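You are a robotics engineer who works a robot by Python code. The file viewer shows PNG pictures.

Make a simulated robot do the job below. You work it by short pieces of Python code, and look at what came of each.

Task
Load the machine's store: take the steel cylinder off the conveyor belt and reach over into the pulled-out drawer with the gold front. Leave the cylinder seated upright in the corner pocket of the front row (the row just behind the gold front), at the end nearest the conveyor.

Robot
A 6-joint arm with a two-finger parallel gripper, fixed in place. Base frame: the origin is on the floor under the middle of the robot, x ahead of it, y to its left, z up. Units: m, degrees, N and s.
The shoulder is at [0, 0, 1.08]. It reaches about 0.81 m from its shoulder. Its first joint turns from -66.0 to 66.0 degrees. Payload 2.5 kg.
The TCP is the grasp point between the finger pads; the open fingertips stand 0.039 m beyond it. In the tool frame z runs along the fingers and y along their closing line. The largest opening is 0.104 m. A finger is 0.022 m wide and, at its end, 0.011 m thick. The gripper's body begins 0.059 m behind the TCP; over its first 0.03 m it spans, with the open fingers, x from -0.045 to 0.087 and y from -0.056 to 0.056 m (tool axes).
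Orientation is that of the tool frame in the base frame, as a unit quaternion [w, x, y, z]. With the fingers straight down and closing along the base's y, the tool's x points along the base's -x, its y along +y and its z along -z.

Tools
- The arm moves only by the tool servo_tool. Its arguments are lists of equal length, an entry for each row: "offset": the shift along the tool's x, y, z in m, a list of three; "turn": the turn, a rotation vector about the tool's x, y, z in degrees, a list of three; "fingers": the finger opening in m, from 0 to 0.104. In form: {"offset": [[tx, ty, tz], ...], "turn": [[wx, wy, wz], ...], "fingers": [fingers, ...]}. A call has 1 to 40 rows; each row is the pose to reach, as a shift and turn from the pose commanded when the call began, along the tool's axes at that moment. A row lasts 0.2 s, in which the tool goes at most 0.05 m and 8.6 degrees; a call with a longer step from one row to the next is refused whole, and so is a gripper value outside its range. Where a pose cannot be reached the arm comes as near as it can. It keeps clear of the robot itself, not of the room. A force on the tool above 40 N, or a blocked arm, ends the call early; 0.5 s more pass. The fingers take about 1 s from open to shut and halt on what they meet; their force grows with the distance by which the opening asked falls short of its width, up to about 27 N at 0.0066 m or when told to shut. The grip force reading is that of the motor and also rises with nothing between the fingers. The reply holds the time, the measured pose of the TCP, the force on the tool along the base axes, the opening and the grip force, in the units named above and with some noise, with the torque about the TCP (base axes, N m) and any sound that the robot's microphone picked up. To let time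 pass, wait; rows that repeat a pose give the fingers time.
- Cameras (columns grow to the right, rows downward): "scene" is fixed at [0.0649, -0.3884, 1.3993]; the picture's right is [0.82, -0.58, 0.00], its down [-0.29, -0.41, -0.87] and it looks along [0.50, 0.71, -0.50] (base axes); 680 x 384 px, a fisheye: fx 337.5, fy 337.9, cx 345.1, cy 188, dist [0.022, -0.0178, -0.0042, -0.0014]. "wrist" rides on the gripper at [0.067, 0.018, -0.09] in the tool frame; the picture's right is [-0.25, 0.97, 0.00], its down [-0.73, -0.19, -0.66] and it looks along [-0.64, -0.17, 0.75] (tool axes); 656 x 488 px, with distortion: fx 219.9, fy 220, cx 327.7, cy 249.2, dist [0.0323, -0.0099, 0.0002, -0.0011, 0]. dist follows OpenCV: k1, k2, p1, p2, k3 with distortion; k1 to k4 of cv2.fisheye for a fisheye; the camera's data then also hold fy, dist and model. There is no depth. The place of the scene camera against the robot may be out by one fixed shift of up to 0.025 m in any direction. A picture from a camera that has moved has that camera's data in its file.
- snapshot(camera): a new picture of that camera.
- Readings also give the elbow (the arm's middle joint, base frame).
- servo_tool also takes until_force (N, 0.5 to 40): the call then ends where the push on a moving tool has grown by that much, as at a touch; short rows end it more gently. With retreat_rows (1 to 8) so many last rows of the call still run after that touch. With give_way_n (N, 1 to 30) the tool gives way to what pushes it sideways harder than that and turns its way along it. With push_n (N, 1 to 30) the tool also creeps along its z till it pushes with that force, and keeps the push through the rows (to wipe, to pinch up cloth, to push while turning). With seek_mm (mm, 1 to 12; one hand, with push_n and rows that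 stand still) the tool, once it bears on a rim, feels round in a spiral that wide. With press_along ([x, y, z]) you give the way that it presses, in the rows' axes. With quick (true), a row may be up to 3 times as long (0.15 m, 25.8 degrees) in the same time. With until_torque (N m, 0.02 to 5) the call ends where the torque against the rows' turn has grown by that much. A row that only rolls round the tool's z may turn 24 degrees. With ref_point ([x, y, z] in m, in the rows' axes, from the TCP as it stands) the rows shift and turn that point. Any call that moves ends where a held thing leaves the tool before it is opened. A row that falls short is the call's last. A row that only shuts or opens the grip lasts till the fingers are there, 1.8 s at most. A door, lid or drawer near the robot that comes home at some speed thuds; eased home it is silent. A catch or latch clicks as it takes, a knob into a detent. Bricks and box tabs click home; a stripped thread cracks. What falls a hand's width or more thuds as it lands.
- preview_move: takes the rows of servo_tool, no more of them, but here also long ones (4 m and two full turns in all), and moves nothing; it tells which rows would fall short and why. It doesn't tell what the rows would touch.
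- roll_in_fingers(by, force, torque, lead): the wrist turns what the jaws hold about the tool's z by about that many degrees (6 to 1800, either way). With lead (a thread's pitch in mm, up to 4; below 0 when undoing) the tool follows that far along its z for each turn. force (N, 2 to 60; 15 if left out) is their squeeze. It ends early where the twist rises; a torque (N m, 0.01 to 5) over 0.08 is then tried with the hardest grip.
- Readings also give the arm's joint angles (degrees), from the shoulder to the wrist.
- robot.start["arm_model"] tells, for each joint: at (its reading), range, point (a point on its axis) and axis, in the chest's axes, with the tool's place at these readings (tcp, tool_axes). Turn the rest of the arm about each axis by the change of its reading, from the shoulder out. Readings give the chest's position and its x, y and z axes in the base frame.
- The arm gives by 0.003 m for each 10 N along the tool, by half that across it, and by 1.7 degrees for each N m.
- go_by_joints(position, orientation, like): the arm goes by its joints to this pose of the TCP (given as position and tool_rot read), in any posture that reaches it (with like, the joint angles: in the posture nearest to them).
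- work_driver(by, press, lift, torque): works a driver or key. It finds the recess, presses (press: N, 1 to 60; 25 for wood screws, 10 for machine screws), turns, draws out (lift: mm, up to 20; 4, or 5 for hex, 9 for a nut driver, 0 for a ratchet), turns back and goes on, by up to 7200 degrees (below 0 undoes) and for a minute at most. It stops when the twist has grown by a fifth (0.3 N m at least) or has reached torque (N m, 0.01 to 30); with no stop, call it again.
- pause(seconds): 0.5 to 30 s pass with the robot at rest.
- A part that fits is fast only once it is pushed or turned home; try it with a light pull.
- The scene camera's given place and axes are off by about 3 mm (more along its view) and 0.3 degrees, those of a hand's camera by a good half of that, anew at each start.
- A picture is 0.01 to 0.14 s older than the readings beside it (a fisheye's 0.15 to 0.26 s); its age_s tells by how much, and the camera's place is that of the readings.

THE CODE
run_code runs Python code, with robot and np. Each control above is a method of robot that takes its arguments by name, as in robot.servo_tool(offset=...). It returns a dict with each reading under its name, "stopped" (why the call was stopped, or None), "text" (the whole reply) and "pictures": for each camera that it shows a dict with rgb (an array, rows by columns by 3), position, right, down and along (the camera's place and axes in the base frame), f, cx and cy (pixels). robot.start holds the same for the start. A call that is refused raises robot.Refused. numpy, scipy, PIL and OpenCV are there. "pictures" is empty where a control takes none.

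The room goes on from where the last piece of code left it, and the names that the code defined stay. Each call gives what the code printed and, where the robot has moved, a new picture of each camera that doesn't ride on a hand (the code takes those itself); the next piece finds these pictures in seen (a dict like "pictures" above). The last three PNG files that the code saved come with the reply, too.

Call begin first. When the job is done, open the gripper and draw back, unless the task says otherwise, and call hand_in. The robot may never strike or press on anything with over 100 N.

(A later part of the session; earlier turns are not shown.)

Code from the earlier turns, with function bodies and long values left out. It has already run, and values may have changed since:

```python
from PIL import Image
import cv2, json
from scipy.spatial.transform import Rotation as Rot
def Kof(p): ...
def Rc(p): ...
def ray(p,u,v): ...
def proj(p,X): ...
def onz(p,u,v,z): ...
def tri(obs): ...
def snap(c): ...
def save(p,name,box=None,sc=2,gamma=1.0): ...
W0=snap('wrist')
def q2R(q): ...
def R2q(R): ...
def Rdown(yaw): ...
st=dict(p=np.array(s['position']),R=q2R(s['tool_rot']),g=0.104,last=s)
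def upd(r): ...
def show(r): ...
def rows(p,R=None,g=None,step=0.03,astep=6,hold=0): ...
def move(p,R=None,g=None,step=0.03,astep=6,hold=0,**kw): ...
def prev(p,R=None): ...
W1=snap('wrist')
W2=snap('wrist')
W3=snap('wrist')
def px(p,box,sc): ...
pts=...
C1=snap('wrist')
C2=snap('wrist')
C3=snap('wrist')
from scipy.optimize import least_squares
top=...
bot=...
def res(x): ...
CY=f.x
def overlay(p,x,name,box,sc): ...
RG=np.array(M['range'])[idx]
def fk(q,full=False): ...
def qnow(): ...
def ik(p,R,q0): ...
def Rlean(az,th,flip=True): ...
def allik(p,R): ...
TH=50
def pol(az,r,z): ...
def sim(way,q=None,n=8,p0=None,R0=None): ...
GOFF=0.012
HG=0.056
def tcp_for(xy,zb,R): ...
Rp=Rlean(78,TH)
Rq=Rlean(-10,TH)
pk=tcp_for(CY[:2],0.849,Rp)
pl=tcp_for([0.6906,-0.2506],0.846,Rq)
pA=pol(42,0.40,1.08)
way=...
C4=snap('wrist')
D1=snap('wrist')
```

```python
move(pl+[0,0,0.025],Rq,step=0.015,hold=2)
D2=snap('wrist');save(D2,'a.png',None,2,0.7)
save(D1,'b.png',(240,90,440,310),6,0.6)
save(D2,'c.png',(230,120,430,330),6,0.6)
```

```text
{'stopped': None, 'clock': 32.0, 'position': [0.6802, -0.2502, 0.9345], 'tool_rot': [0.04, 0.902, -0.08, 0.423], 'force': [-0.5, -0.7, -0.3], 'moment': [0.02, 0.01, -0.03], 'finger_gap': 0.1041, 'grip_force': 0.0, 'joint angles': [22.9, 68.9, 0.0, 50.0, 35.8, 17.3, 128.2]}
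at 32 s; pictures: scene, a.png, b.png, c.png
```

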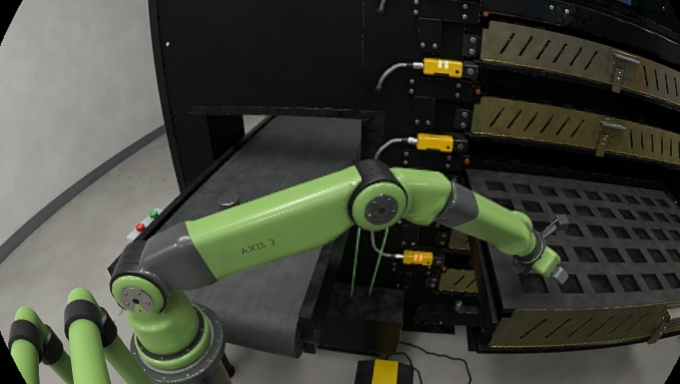

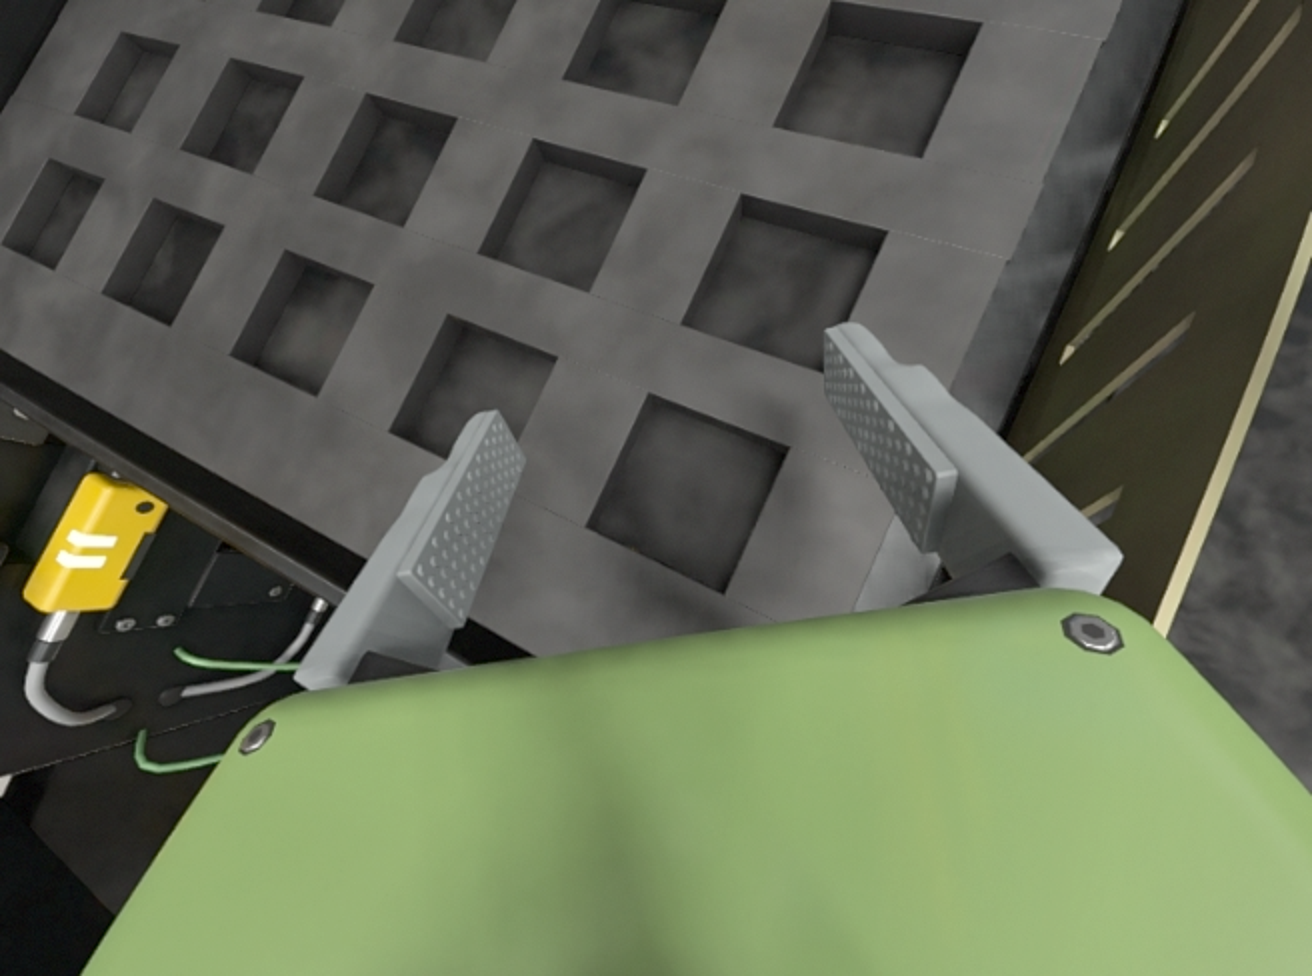

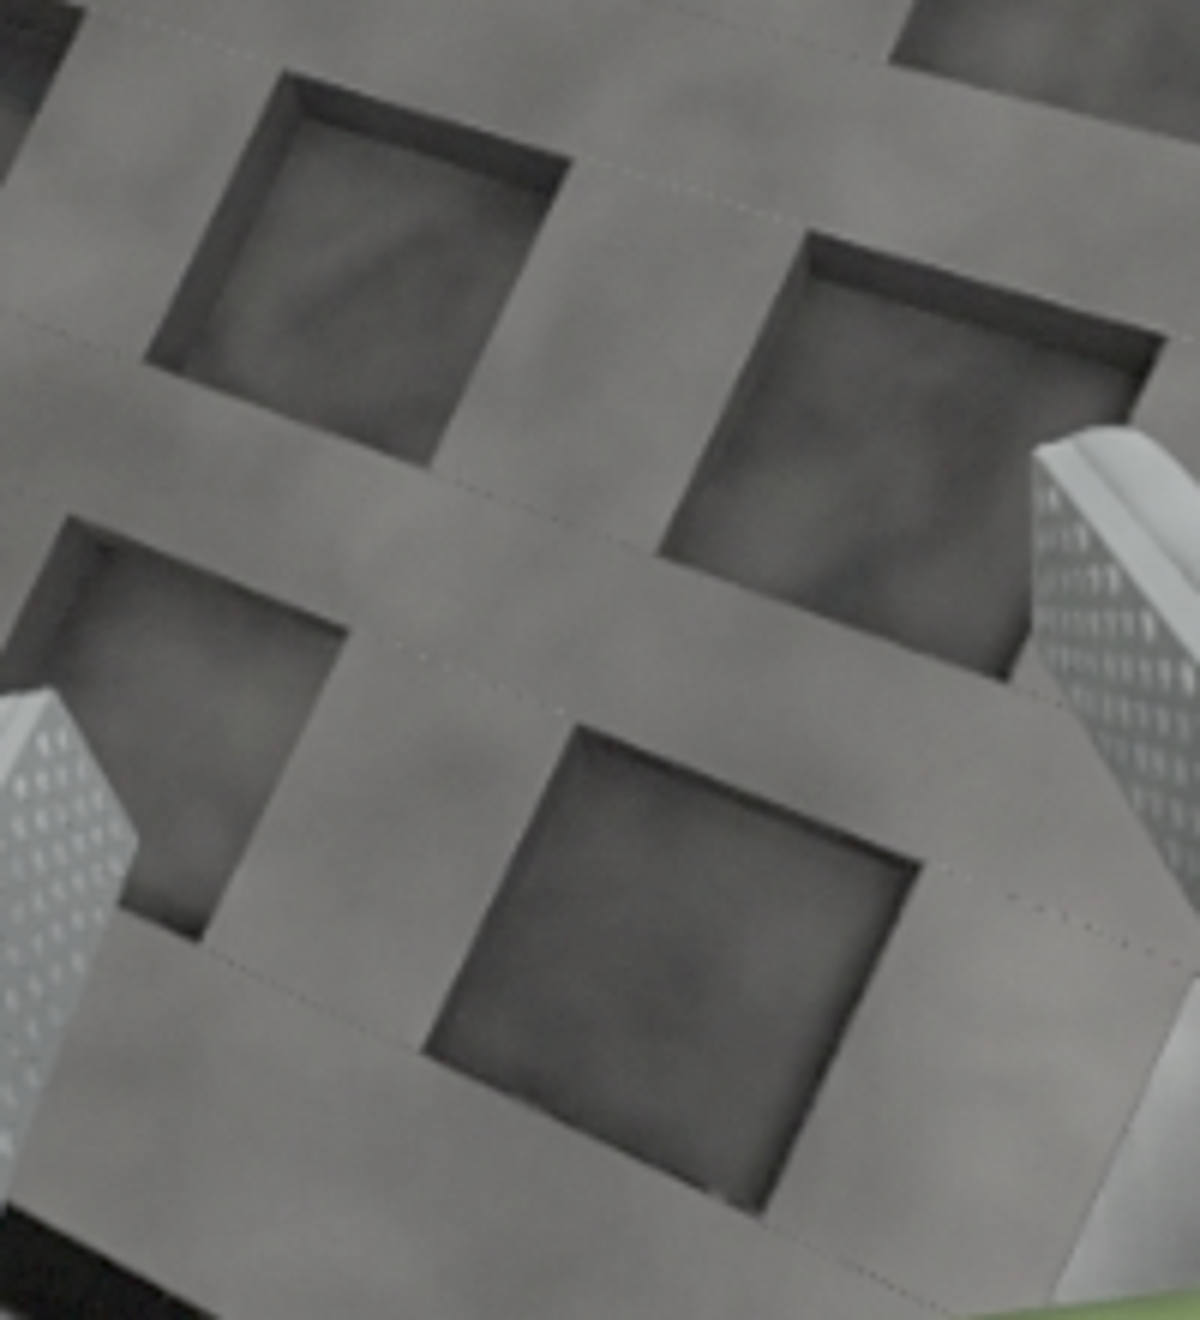

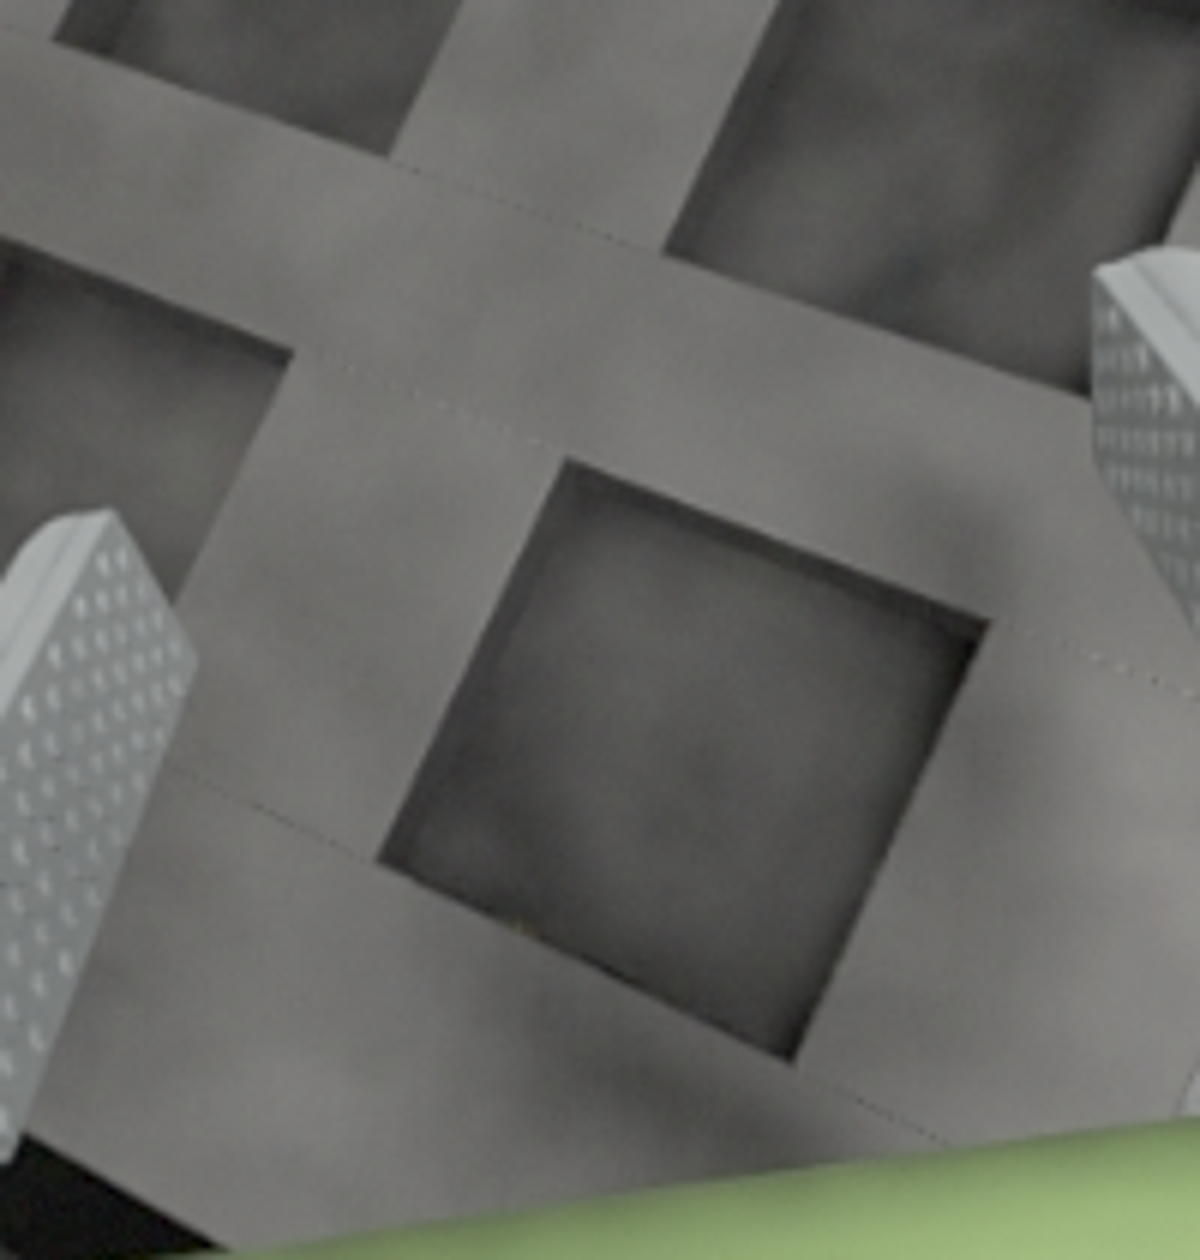

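```python
d1=px(D1,(240,90),6);d2=px(D2,(230,120),6);d1f=px(D1,(0,0),2);d2f=px(D2,(0,0),2)
# corner code: A(-,-) B(row+,-) C(+,+) D(-,col+); (row,col,corner,bottom)
sg=dict(A=(-1,-1),B=(1,-1),C=(1,1),D=(-1,1))
G=[]
for k in 'ABCD':
    for o in pts[k]: G.append((0,0,k,0,o))
for o in pts['A2']: G.append((0,1,'A',0,o))
for o in pts['A3']: G.append((1,0,'A',0,o))
for o in pts['Cbot']: G.append((0,0,'C',1,o))
G+=[(0,0,'A',0,d1(762,1218)),(0,0,'B',0,d1(420,1051)),(0,0,'C',0,d1(578,722)),(0,0,'D',0,d1(924,862)),
(0,1,'A',0,d1(1006,683)),(0,1,'B',0,d1(657,553)),(0,1,'C',0,d1(809,229)),(0,1,'D',0,d1(1168,337)),
(1,1,'A',0,d1(429,468)),(1,1,'B',0,d1(143,360)),(1,1,'C',0,d1(285,69)),(1,1,'D',0,d1(574,159)),(1,1,'C',1,d1(299,113)),
(1,0,'A',0,d1(199,942)),(1,0,'C',0,d1(69,514)),(1,0,'D',0,d1(350,631)),
(0,0,'A',0,d2(794,1064)),(0,0,'B',0,d2(375,860)),(0,0,'C',0,d2(567,456)),(0,0,'D',0,d2(991,622)),(0,1,'B',0,d2(661,251)),(1,0,'D',0,d2(295,351)),(1,1,'A',0,d2(388,157)),(1,1,'B',0,d2(52,40)),
(0,2,'A',0,d2f(922,157)),(0,2,'B',0,d2f(775,127)),(0,2,'D',0,d2f(982,23)),(0,1,'C',0,d2f(742,195)),(0,1,'D',0,d2f(888,231)),(2,0,'C',0,d2f(286,250)),(2,0,'A',0,d2f(318,396)),(2,0,'B',0,d2f(229,355)),(2,1,'C',0,d2f(369,94)),(2,1,'C',1,d2f(384,113)),(1,1,'C',1,d2f(545,161)),(0,2,'C',1,d2f(826,31))]
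def gpt(g,i,j,k,b):
    a=np.array([np.cos(g[2]),np.sin(g[2])]);c=np.array([np.sin(g[2]),-np.cos(g[2])])
    xy=g[:2]+a*(i*g[4]+sg[k][0]*g[3]/2)+c*(j*g[5]+sg[k][1]*g[3]/2);return np.r_[xy,g[7] if b else g[6]]
def corr(p,h,e=np.zeros(6)):
    R=Rc(p);q=dict(p);q['position']=p['position']+R@(h[:3]+e[:3]);R=R@Rot.from_rotvec(h[3:]+e[3:]).as_matrix()
    q['right'],q['down'],q['along']=R.T;return q
V=[W0,W1,W2,W3,D1,D2,C1,C2,C3,C4];vid={id(v):i for i,v in enumerate(V)}
c4=px(C4,(285,205),8)
top2=top+[c4(*a) for a in [(355,124),(128,355),(340,568),(572,340),(197,187),(510,188),(505,503),(190,505)]]
def res(x):
    g=x[:8];h=x[8:14];cy=x[14:19];E=x[19:].reshape(-1,6);r=[]
    VV=[corr(v,h,e) for v,e in zip(V,E)]
    for i,j,k,b,(p,u,v) in G: r+=list((proj(VV[vid[id(p)]],gpt(g,i,j,k,b))[0]-[u,v])/(0.8 if b else 0.4))
    for L,z in((top2,cy[2]),(bot,cy[3])):
        for p,u,v in L:
            X=onz(VV[vid[id(p)]],u,v,z); r.append((np.hypot(X[0]-cy[0],X[1]-cy[1])-cy[4])/0.0005)
    return np.r_[r,h[:3]/0.002,h[3:]/0.003,E[:,:3].ravel()/0.0004,E[:,3:].ravel()/0.001]
f=least_squares(res,np.r_[0.6906,-0.2506,np.pi/4,0.066,0.116,0.1,0.858,0.843,np.zeros(6),CY,np.zeros(6*len(V))],x_scale=0.001)
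GR=f.x[:8];H=f.x[8:14];CY2=f.x[14:19];sd=np.sqrt(np.diag(np.linalg.inv(f.jac.T@f.jac)))
print(GR,np.degrees(GR[2]),sd[:8]);print(H,sd[8:14]);print(CY2,sd[14:19]);print(np.sqrt(np.mean(f.fun**2)),np.abs(f.fun).max())
for p,dd,cs in((D1,d1,[(762,1218),(420,1051),(578,722),(924,862)]),(D2,d2,[(794,1064),(375,860),(567,456),(991,622)])):
    print(np.mean([onz(corr(p,H),*dd(*c)[1:],GR[6]) for c in cs],0))
```

```text
[ 0.6892 -0.2509  0.7823  0.0657  0.1139  0.1002  0.8586  0.8469] 44.822863815690326 [0.0008 0.0003 0.0024 0.0003 0.0005 0.0005 0.0017 0.0017]
[-0.0004 -0.0002  0.0003  0.0026 -0.0004  0.0006] [0.0004 0.0007 0.0017 0.0014 0.0012 0.0021]
[0.2334 0.3901 0.9258 0.848  0.0294] [0.0004 0.0008 0.0019 0.0022 0.0002]
0.6282388681949811 2.9088831334380463
[ 0.6898 -0.2513  0.8586]
[ 0.6887 -0.2507  0.8586]
at 32 s; pictures: none, as the robot has not moved
```

```python
pk=tcp_for(CY2[:2],0.848,Rp)
for p,R in [way[11],way[10],way[9],way[8],(pk+[0,0,0.12],Rp)]:
    r=move(p,R,astep=6)
    assert not r['stopped']
move(pk+[0,0,0.06],Rp,step=0.015,hold=2)
C5=snap('wrist');save(C5,'a.png',None,2,0.8)
overlay(corr(C5,H),CY2,'b.png',(280,180,400,300),7)
```

```text
{'stopped': None, 'clock': 32.9, 'position': [0.6837, -0.2475, 0.9793], 'tool_rot': [0.036, 0.904, -0.078, 0.419], 'force': [-0.6, 0.2, 0.4], 'moment': [-0.03, 0.0, 0.04], 'finger_gap': 0.1041, 'grip_force': 0.0, 'joint angles': [22.8, 65.0, 0.0, 48.2, 24.1, 23.4, 137.1]}
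{'stopped': None, 'clock': 34.8, 'position': [0.6431, -0.1399, 1.0], 'tool_rot': [-0.006, 0.905, 0.016, 0.424], 'force': [-0.1, -0.1, 0.2], 'moment': [0.03, 0.0, 0.02], 'finger_gap': 0.1041, 'grip_force': 0.0, 'joint angles': [16.5, 50.1, 0.0, 76.2, 66.2, 17.1, 93.7]}
{'stopped': None, 'clock': 37.0, 'position': [0.5706, 0.1031, 1.0202], 'tool_rot': [-0.1, 0.88, 0.219, 0.411], 'force': [-0.1, -0.1, 0.3], 'moment': [-0.01, 0.04, -0.06], 'finger_gap': 0.1041, 'grip_force': 0.1, 'joint angles': [-3.7, 37.1, 0.0, 98.0, 92.2, 21.2, 60.4]}
{'stopped': None, 'clock': 39.3, 'position': [0.411, 0.2855, 1.0229], 'tool_rot': [-0.196, 0.803, 0.419, 0.375], 'force': [-0.5, -0.1, -0.3], 'moment': [0.0, 0.01, 0.0], 'finger_gap': 0.1041, 'grip_force': 0.1, 'joint angles': [-25.6, 27.4, 0.0, 117.3, 107.5, 28.5, 35.8]}
{'stopped': None, 'clock': 41.2, 'position': [0.2317, 0.3806, 1.0315], 'tool_rot': [-0.266, 0.705, 0.568, 0.331], 'force': [0.1, -0.4, 0.5], 'moment': [-0.02, -0.02, 0.02], 'finger_gap': 0.1041, 'grip_force': 0.0, 'joint angles': [-48.7, 19.3, 0.0, 129.6, 115.5, 30.6, 26.5]}
{'stopped': None, 'clock': 42.6, 'position': [0.231, 0.3804, 0.9726], 'tool_rot': [-0.269, 0.702, 0.572, 0.328], 'force': [-0.8, 0.3, 0.4], 'moment': [-0.05, -0.03, -0.02], 'finger_gap': 0.1041, 'grip_force': 0.0, 'joint angles': [-48.4, 29.6, 0.0, 131.9, 127.7, 40.8, 5.5]}
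at 43 s; pictures: scene, a.png, b.png
```

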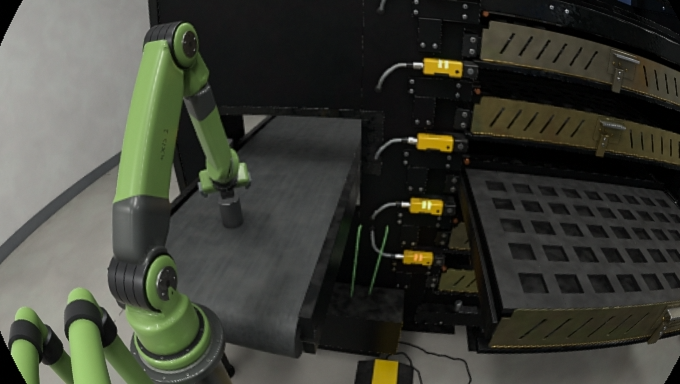

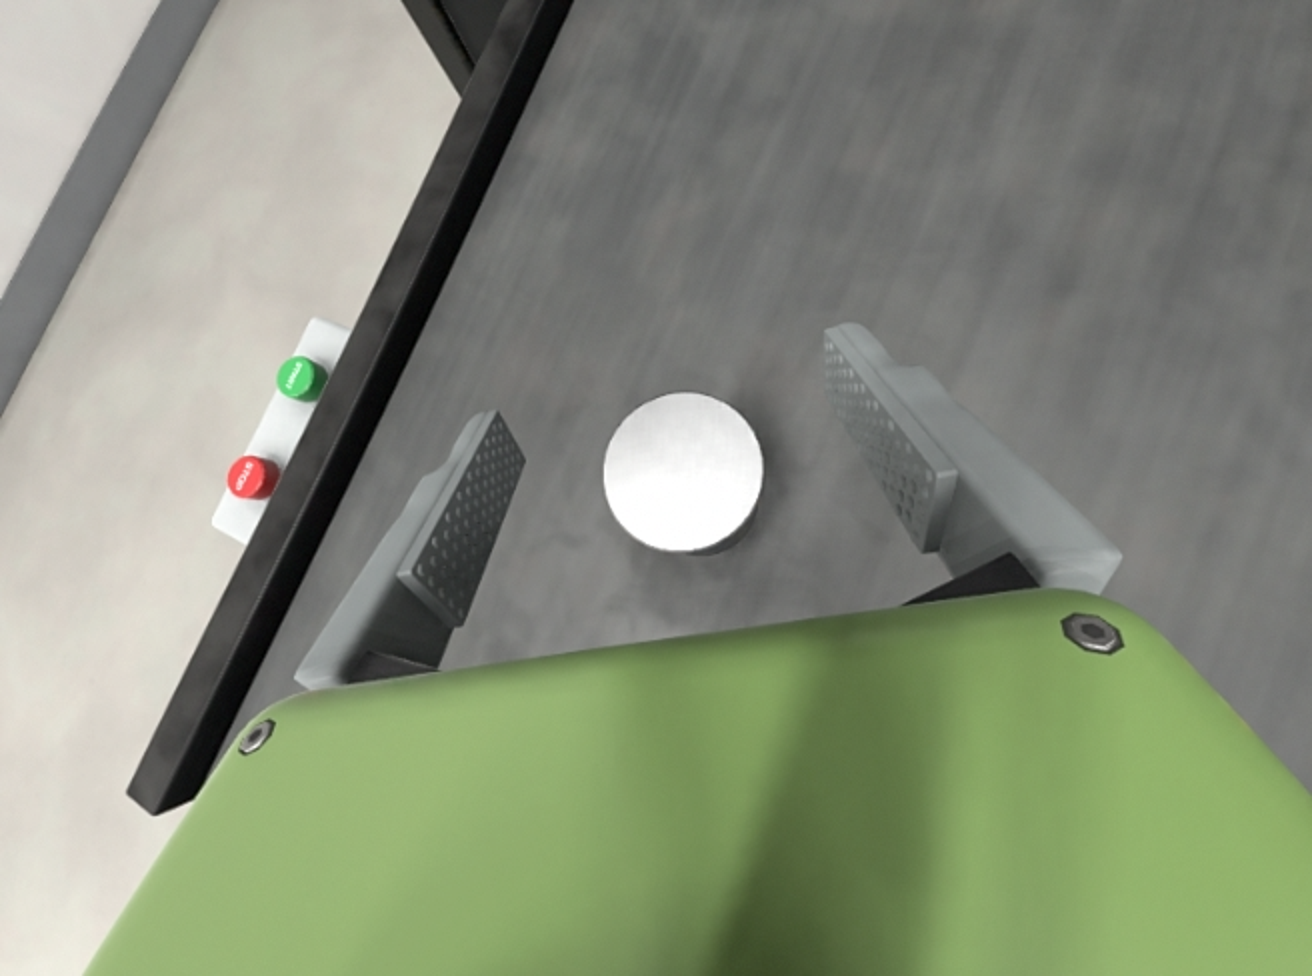

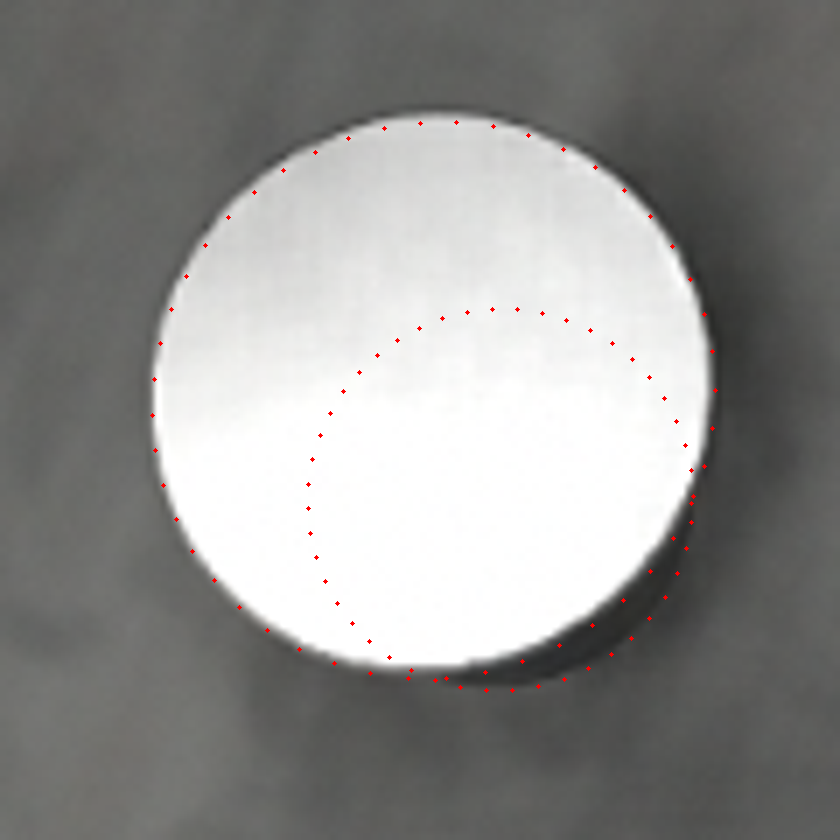

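```python
print(pk)
move(pk+[0,0.0005,0],Rp,step=0.01,until_force=8)
r=robot.pause(seconds=0.5);upd(r);show(r)
C6=snap('wrist');save(C6,'a.png',None,2,0.8)
```

```text
[0.2315 0.3811 0.9117]
{'stopped': None, 'clock': 45.5, 'position': [0.2315, 0.3818, 0.9107], 'tool_rot': [-0.266, 0.706, 0.569, 0.326], 'force': [0.6, -0.2, -0.3], 'moment': [0.04, 0.01, 0.0], 'finger_gap': 0.1041, 'grip_force': 0.2, 'joint angles': [-48.7, 41.3, 0.0, 131.3, 133.7, 50.6, -7.7]}
{'stopped': None, 'clock': 46.0, 'position': [0.2315, 0.3817, 0.9108], 'tool_rot': [-0.266, 0.706, 0.569, 0.326], 'force': [0.0, 0.1, -0.3], 'moment': [0.02, 0.0, -0.01], 'finger_gap': 0.1041, 'grip_force': 0.0, 'joint angles': [-48.7, 41.2, 0.0, 131.3, 133.7, 50.6, -7.7]}
at 46 s; pictures: scene, a.png
```

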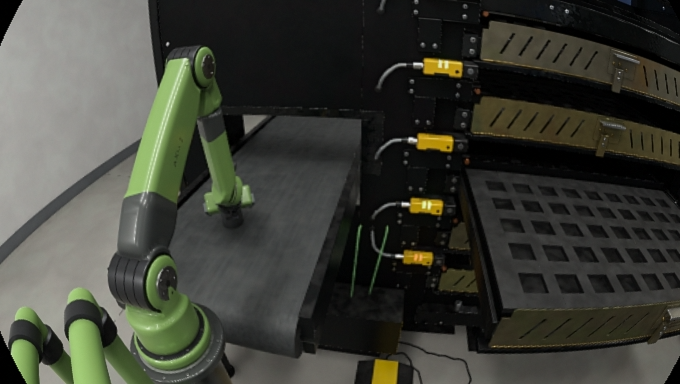

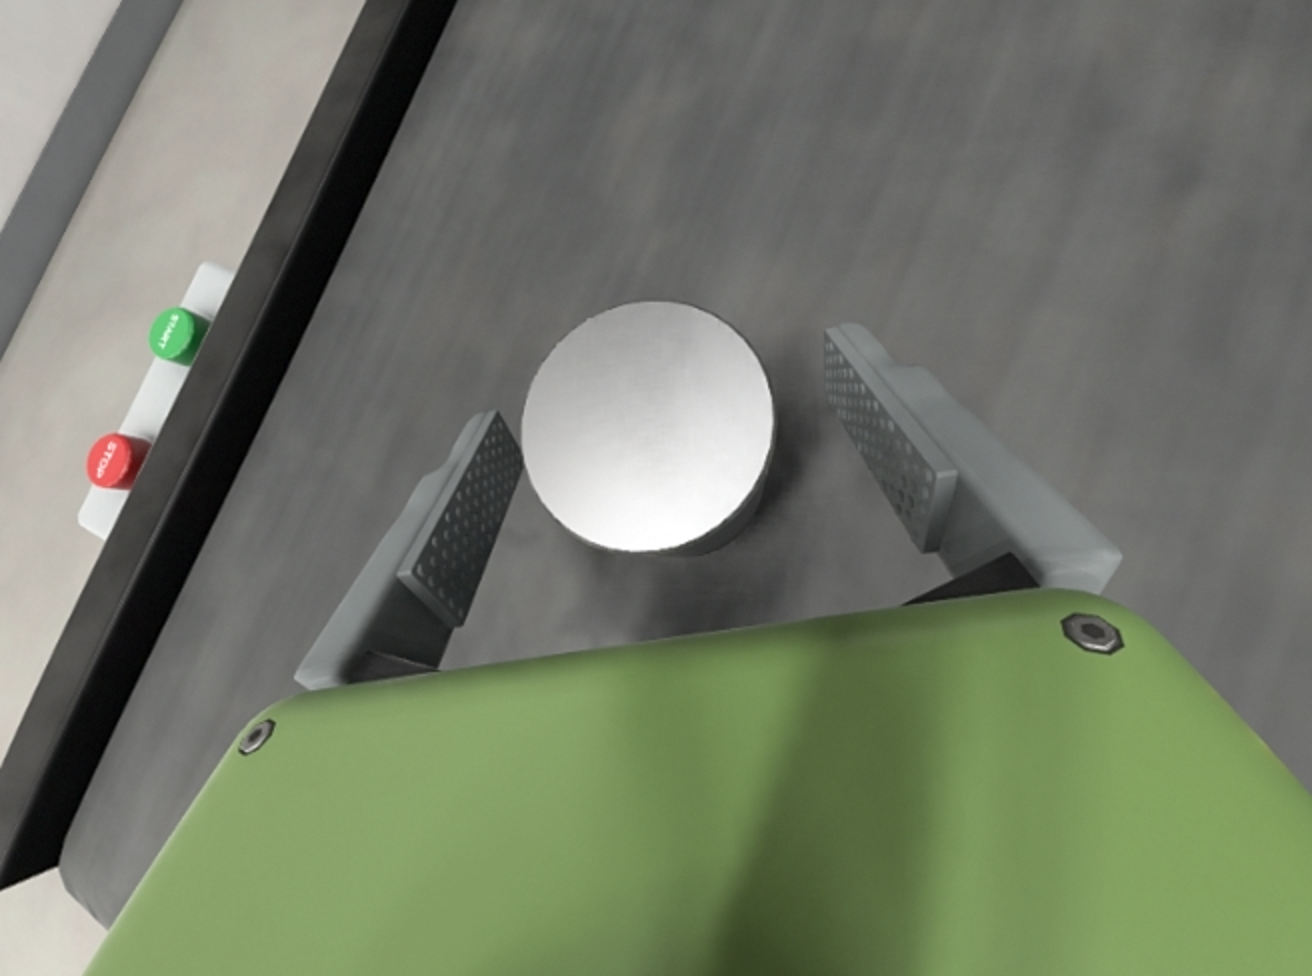

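```python
def grip(gs):
    r=robot.servo_tool(offset=[[0,0,0]]*len(gs),turn=[[0,0,0]]*len(gs),fingers=list(gs));st['g']=gs[-1];upd(r);show(r);return r
grip([0.085,0.072,0.066,0.062,0.058,0.054,0.04,0.0,0.0])
r=robot.pause(seconds=0.5);upd(r);show(r)
Pg,Rg=st['p'].copy(),st['R'].copy()
C7=snap('wrist');save(C7,'a.png',None,2,0.8)
```

```text
{'stopped': None, 'clock': 49.0, 'position': [0.232, 0.3817, 0.9108], 'tool_rot': [-0.265, 0.707, 0.569, 0.327], 'force': [1.9, -1.5, -0.1], 'moment': [0.2, -0.06, 0.02], 'finger_gap': 0.0601, 'grip_force': 26.0, 'joint angles': [-48.6, 41.3, 0.0, 131.2, 133.8, 50.5, -7.7]}
{'stopped': None, 'clock': 49.5, 'position': [0.232, 0.3817, 0.9108], 'tool_rot': [-0.265, 0.707, 0.569, 0.327], 'force': [2.5, -1.4, 0.8], 'moment': [-0.2, 0.04, 0.09], 'finger_gap': 0.0601, 'grip_force': 26.1, 'joint angles': [-48.6, 41.3, 0.0, 131.2, 133.8, 50.5, -7.7]}
at 50 s; pictures: scene, a.png
```

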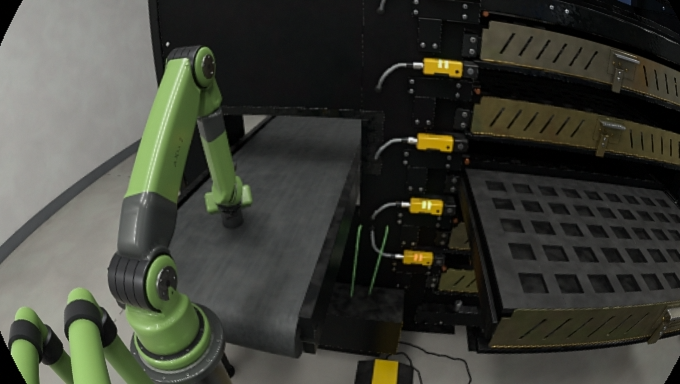

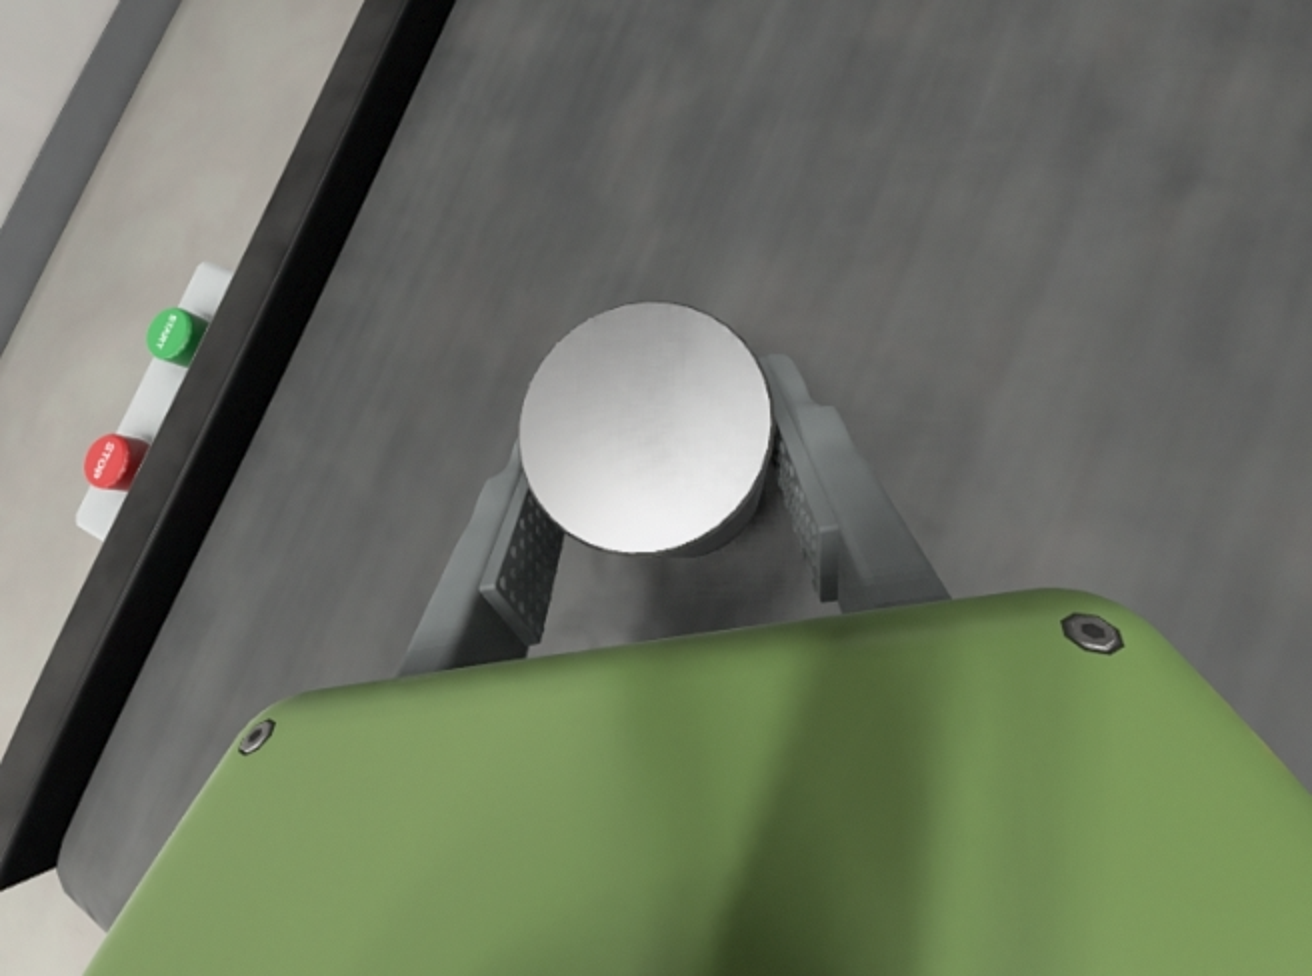

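```python
def topedge(p,c0=(323,214),r0=63):
    g=cv2.GaussianBlur(p['rgb'].mean(2).astype(np.float32),(0,0),0.6);out=[]
    from scipy.ndimage import map_coordinates as mc
    rr=np.arange(r0-14,r0+14,0.1)
    for a in np.radians(np.arange(0,360,6)):
        v=mc(g,[c0[1]+rr*np.sin(a),c0[0]+rr*np.cos(a)],order=1);d=-(v[10:]-v[:-10]);k=np.argmax(d)
        if d[k]>12: out.append((c0[0]+rr[k+5]*np.cos(a),c0[1]+rr[k+5]*np.sin(a)))
    return np.array(out,np.float32)
def ell(p): 
    e=topedge(p);return np.round(np.hstack(cv2.fitEllipse(e)),2),len(e)
move(st['p']+[0,0,0.02],step=0.003)
r=robot.pause(seconds=1.0);upd(r);show(r)
C8=snap('wrist');r=robot.pause(seconds=2.0);upd(r);show(r);C9=snap('wrist');save(C9,'a.png',None,2,0.8)
for p in (C6,C7,C8,C9):print(ell(p))
```

```text
{'stopped': None, 'clock': 51.4, 'position': [0.2303, 0.3813, 0.9304], 'tool_rot': [-0.264, 0.708, 0.569, 0.325], 'force': [-0.1, -0.4, -17.5], 'moment': [-0.12, 0.01, -0.02], 'finger_gap': 0.0601, 'grip_force': 25.8, 'joint angles': [-48.9, 37.3, 0.0, 131.4, 132.7, 46.4, -3.2]}
{'stopped': None, 'clock': 52.4, 'position': [0.2304, 0.3811, 0.9301], 'tool_rot': [-0.263, 0.707, 0.569, 0.326], 'force': [0.1, -0.3, -17.9], 'moment': [-0.13, 0.01, 0.01], 'finger_gap': 0.0601, 'grip_force': 25.9, 'joint angles': [-48.9, 37.4, 0.0, 131.6, 133.0, 46.8, -3.9]}
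{'stopped': None, 'clock': 54.4, 'position': [0.2304, 0.3811, 0.9301], 'tool_rot': [-0.263, 0.707, 0.57, 0.326], 'force': [0.6, -0.2, -18.5], 'moment': [-0.16, 0.05, 0.0], 'finger_gap': 0.0601, 'grip_force': 25.5, 'joint angles': [-48.9, 37.4, 0.0, 131.6, 133.0, 46.8, -3.9]}
(array([323.13, 212.78, 121.21, 129.27,  47.39]), 60)
(array([321.96, 213.4 , 121.12, 129.23,  46.19]), 60)
(array([322.26, 214.07, 121.29, 128.63,  45.22]), 60)
(array([322.25, 214.08, 121.33, 128.6 ,  45.26]), 60)
at 54 s; pictures: scene, a.png
```

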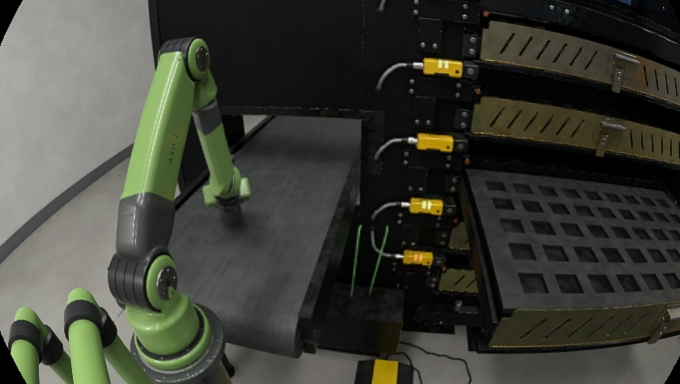

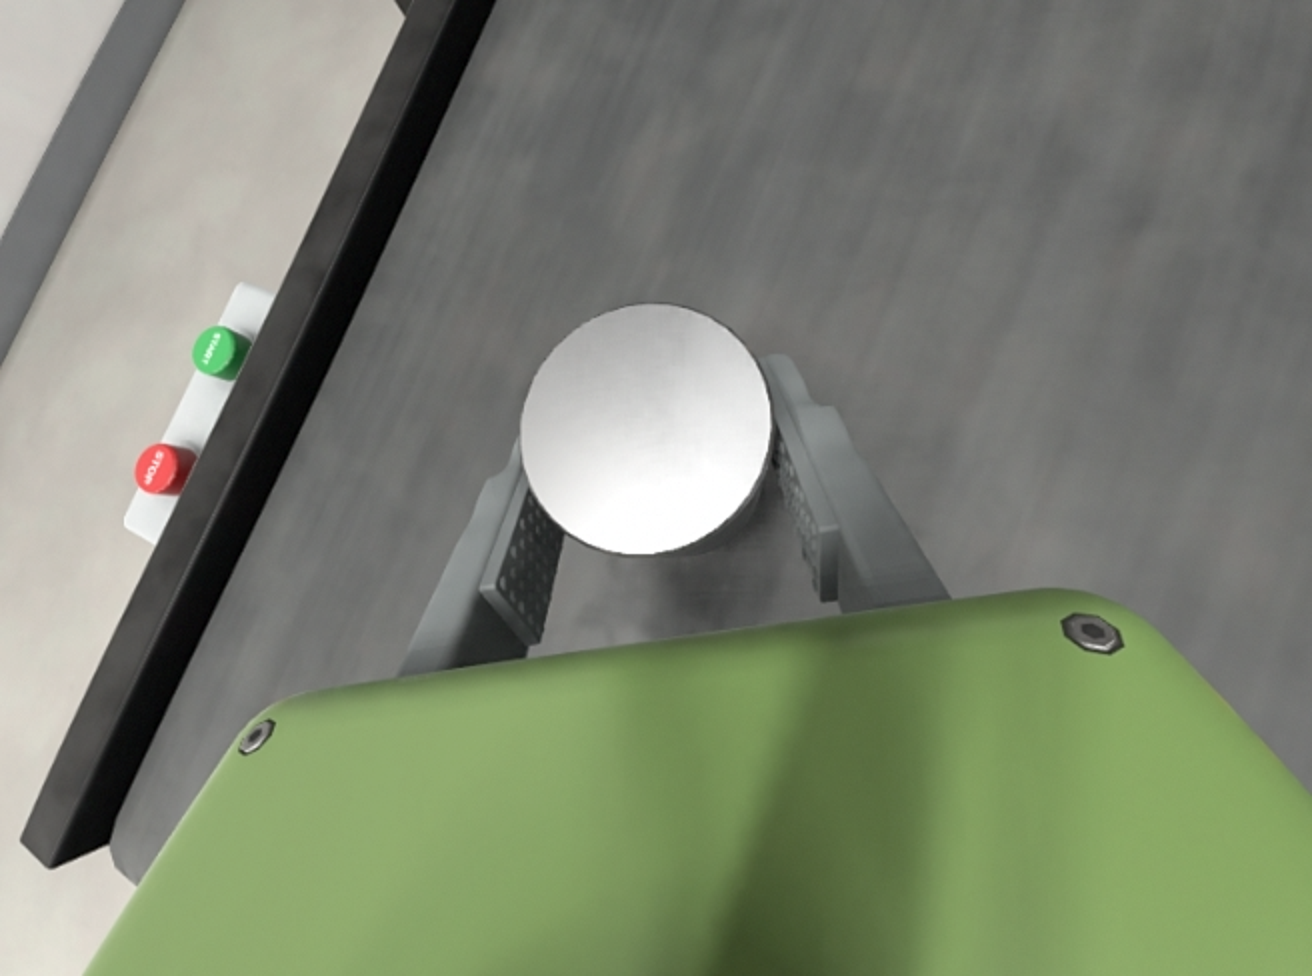

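```python
def smooth(p,R=None,vmax=0.016,amax=3.0,**kw):
    p0,R0=st['p'],st['R'];R=R0 if R is None else R
    d=R0.T@(np.array(p)-p0);w=Rot.from_matrix(R0.T@R).as_rotvec(degrees=True)
    n=int(min(38,max(4,np.ceil(1.5*np.linalg.norm(d)/vmax),np.ceil(1.5*np.linalg.norm(w)/amax))))
    t=np.arange(1,n+1)/n;t=list(3*t**2-2*t**3)+[1,1]
    r=robot.servo_tool(offset=[(d*k).tolist() for k in t],turn=[(w*k).tolist() for k in t],fingers=[st['g']]*len(t),**kw);upd(r);show(r);return r
def yawR(az): return Rot.from_euler('z',az-78,degrees=True).as_matrix()@Rg
r=smooth(Pg+[0,0,0.10],yawR(78));assert not r['stopped']
r=smooth(pol(35,0.50,1.01),yawR(55));assert not r['stopped']
C10=snap('wrist');print(ell(C10));save(C10,'a.png',None,1.5,0.8)
```

```text
{'stopped': None, 'clock': 56.5, 'position': [0.2324, 0.3821, 1.0122], 'tool_rot': [-0.266, 0.706, 0.569, 0.327], 'force': [0.3, -0.2, -17.0], 'moment': [-0.17, 0.03, -0.01], 'finger_gap': 0.0601, 'grip_force': 25.9, 'joint angles': [-48.5, 22.8, 0.0, 130.1, 120.0, 33.3, 19.6]}
{'stopped': None, 'clock': 60.7, 'position': [0.4093, 0.2868, 1.0088], 'tool_rot': [-0.194, 0.807, 0.415, 0.373], 'force': [0.2, 0.0, -17.6], 'moment': [-0.13, 0.09, 0.03], 'finger_gap': 0.0601, 'grip_force': 26.1, 'joint angles': [-26.2, 29.1, 0.0, 117.9, 112.2, 28.9, 31.5]}
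(array([322.4 , 214.26, 120.88, 128.25,  45.09]), 60)
at 61 s; pictures: scene, a.png
```

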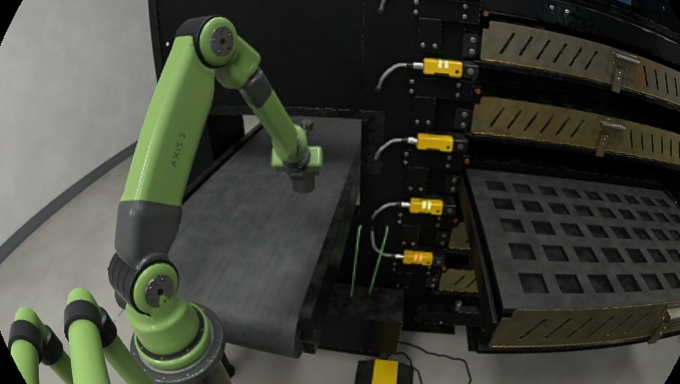

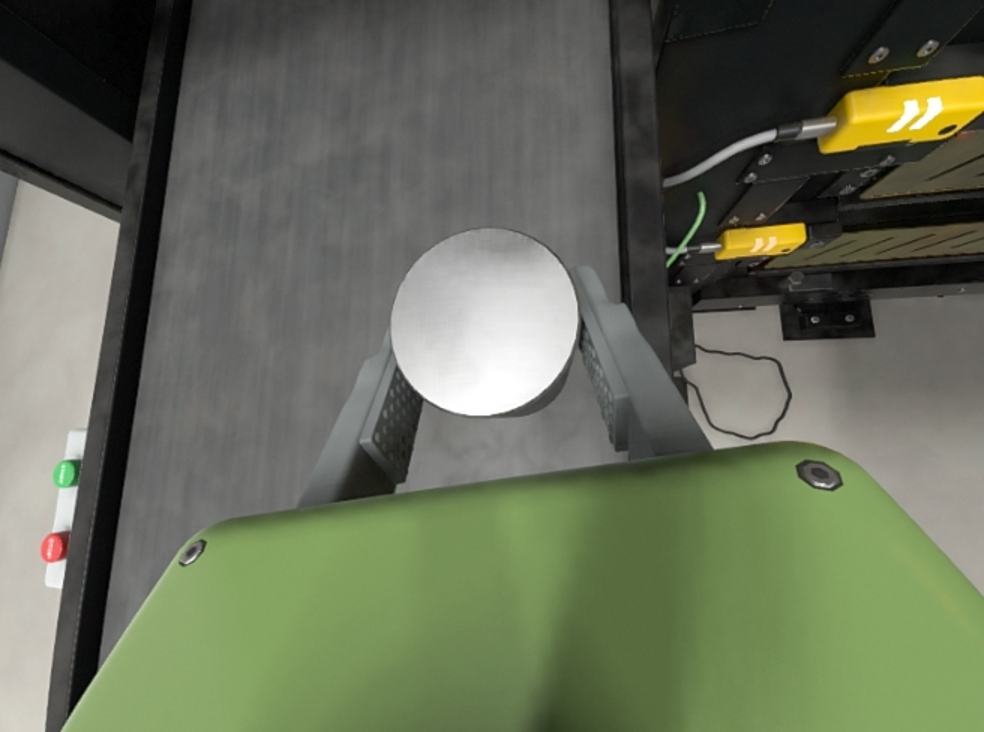

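```python
def fitcirc(p,z):
    X=np.array([onz(corr(p,H),u,v,z) for u,v in topedge(p)])
    f=least_squares(lambda x:np.hypot(X[:,0]-x[0],X[:,1]-x[1])-x[2],[X[:,0].mean(),X[:,1].mean(),0.03],loss='soft_l1',f_scale=0.0002);return f.x
for z in(0.924,0.926,0.928):print(z,fitcirc(C6,z),fitcirc(C7,z))
cc=fitcirc(C7,0.926);botT=Rg.T@(np.r_[cc[:2],0.848]-Pg);print('bottom in tool',botT,'mid',Rg.T@(np.r_[cc[:2],0.904]-Pg))
Rf=yawR(-10);PK=np.array([GR[0],GR[1],GR[7]]);Pf=PK-Rf@botT;print(Pf)
for p,R in[(pol(10,0.58,1.01),yawR(28)),(pol(-12,0.66,1.0),yawR(2)),(Pf+[0,0,0.06],Rf)]:
    r=smooth(p,R);assert not r['stopped']
E1=snap('wrist');print(ell(E1));save(E1,'a.png',None,2,0.7)
```

```text
0.924 [0.2322 0.3913 0.0298] [0.2322 0.3912 0.0298]
0.926 [0.2324 0.3905 0.0292] [0.2324 0.3904 0.0292]
0.928 [0.2326 0.3897 0.0286] [0.2326 0.3897 0.0285]
bottom in tool [-0.0424 -0.0013  0.0472] mid [ 0.0004 -0.0014  0.011 ]
[ 0.6805 -0.2508  0.9097]
{'stopped': None, 'clock': 66.8, 'position': [0.572, 0.1026, 1.0094], 'tool_rot': [-0.105, 0.88, 0.216, 0.409], 'force': [-0.1, 0.5, -17.5], 'moment': [-0.06, 0.15, -0.03], 'finger_gap': 0.0601, 'grip_force': 25.9, 'joint angles': [-3.6, 38.6, 0.0, 98.0, 95.2, 22.1, 57.2]}
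{'stopped': None, 'clock': 72.9, 'position': [0.6469, -0.1371, 1.0017], 'tool_rot': [-0.009, 0.907, 0.017, 0.421], 'force': [0.3, 0.9, -17.5], 'moment': [-0.01, 0.14, 0.05], 'finger_gap': 0.0597, 'grip_force': 26.2, 'joint angles': [16.4, 50.4, 0.0, 74.5, 60.6, 18.1, 98.9]}
{'stopped': None, 'clock': 75.7, 'position': [0.681, -0.2513, 0.9701], 'tool_rot': [0.038, 0.903, -0.085, 0.42], 'force': [0.1, -0.5, -17.3], 'moment': [-0.02, 0.13, 0.02], 'finger_gap': 0.0597, 'grip_force': 25.5, 'joint angles': [23.0, 65.5, 0.0, 49.1, 25.3, 21.6, 137.3]}
(array([322.54, 214.57, 120.3 , 127.67,  47.22]), 60)
at 76 s; pictures: scene, a.png
```

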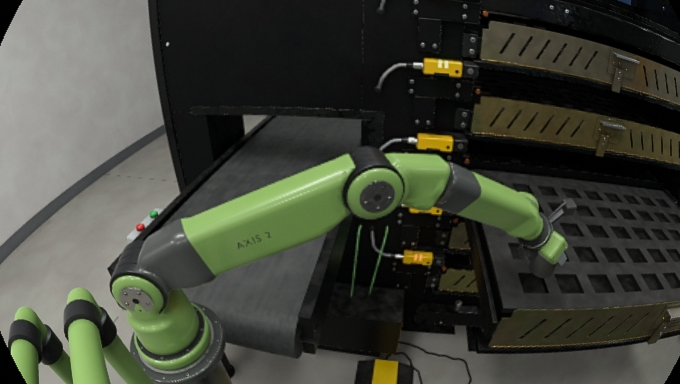

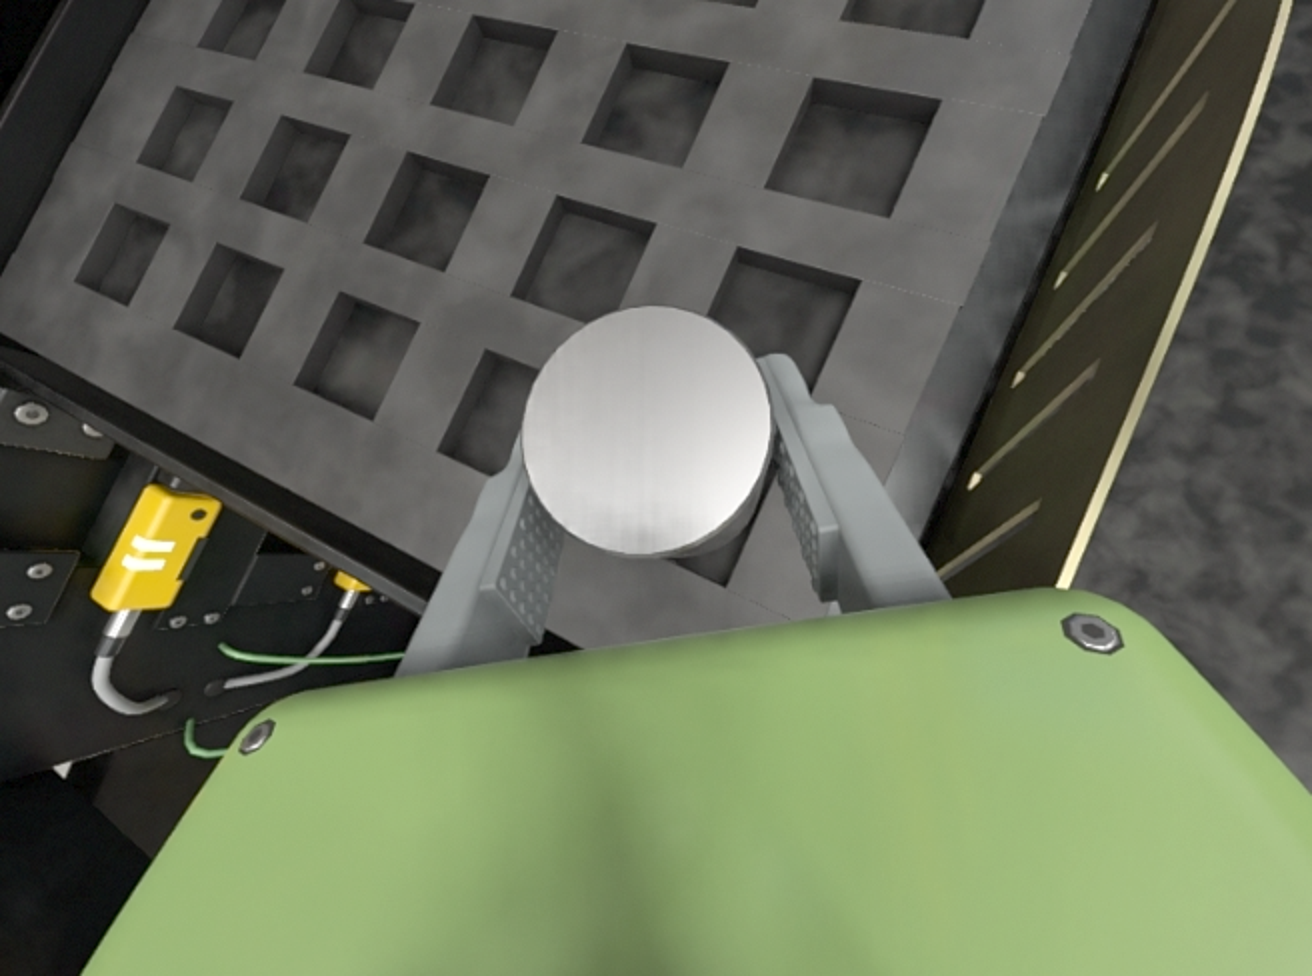

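```python
r=smooth(Pf+[0,0,0.021],Rf,vmax=0.008)
E2=snap('wrist');print(ell(E2));save(E2,'a.png',None,2,0.7)
def drawgrid(p,name,box,sc,extra=None):
    q=corr(p,H);a=(255*(p['rgb']/255.)**0.6).astype(np.uint8)
    im=Image.fromarray(a).crop(box);im=np.array(im.resize((im.width*sc,im.height*sc),Image.BICUBIC))
    def dots(X,c):
        for u,v in proj(q,X): cv2.circle(im,(int((u+.5-box[0])*sc),int((v+.5-box[1])*sc)),2,c,-1)
    for i in range(3):
        for j in range(3): dots(np.array([gpt(GR,i,j,k,0) for k in 'ABCD']),(255,0,0))
    if extra is not None: dots(extra,(0,255,255))
    Image.fromarray(im).save(name)
t=np.linspace(0,2*np.pi,48);b=st['p']+st['R']@botT;print('bottom',b,'pocket',PK)
drawgrid(E2,'b.png',(170,50,470,320),4,b+np.c_[0.03*np.cos(t),0.03*np.sin(t),0*t])
Sn=snap('scene');save(Sn,'c.png',(480,220,600,320),8,0.6)
```

```text
{'stopped': None, 'clock': 77.8, 'position': [0.679, -0.2514, 0.9309], 'tool_rot': [0.038, 0.904, -0.082, 0.418], 'force': [0.0, -0.3, -17.7], 'moment': [0.02, 0.17, -0.03], 'finger_gap': 0.0597, 'grip_force': 26.0, 'joint angles': [23.1, 69.3, 0.0, 49.2, 33.6, 18.5, 129.7]}
(array([322.7 , 214.57, 120.08, 127.57,  45.05]), 60)
bottom [ 0.6876 -0.2517  0.8681] pocket [ 0.6892 -0.2509  0.8469]
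at 78 s; pictures: scene, a.png, b.png, c.png
```

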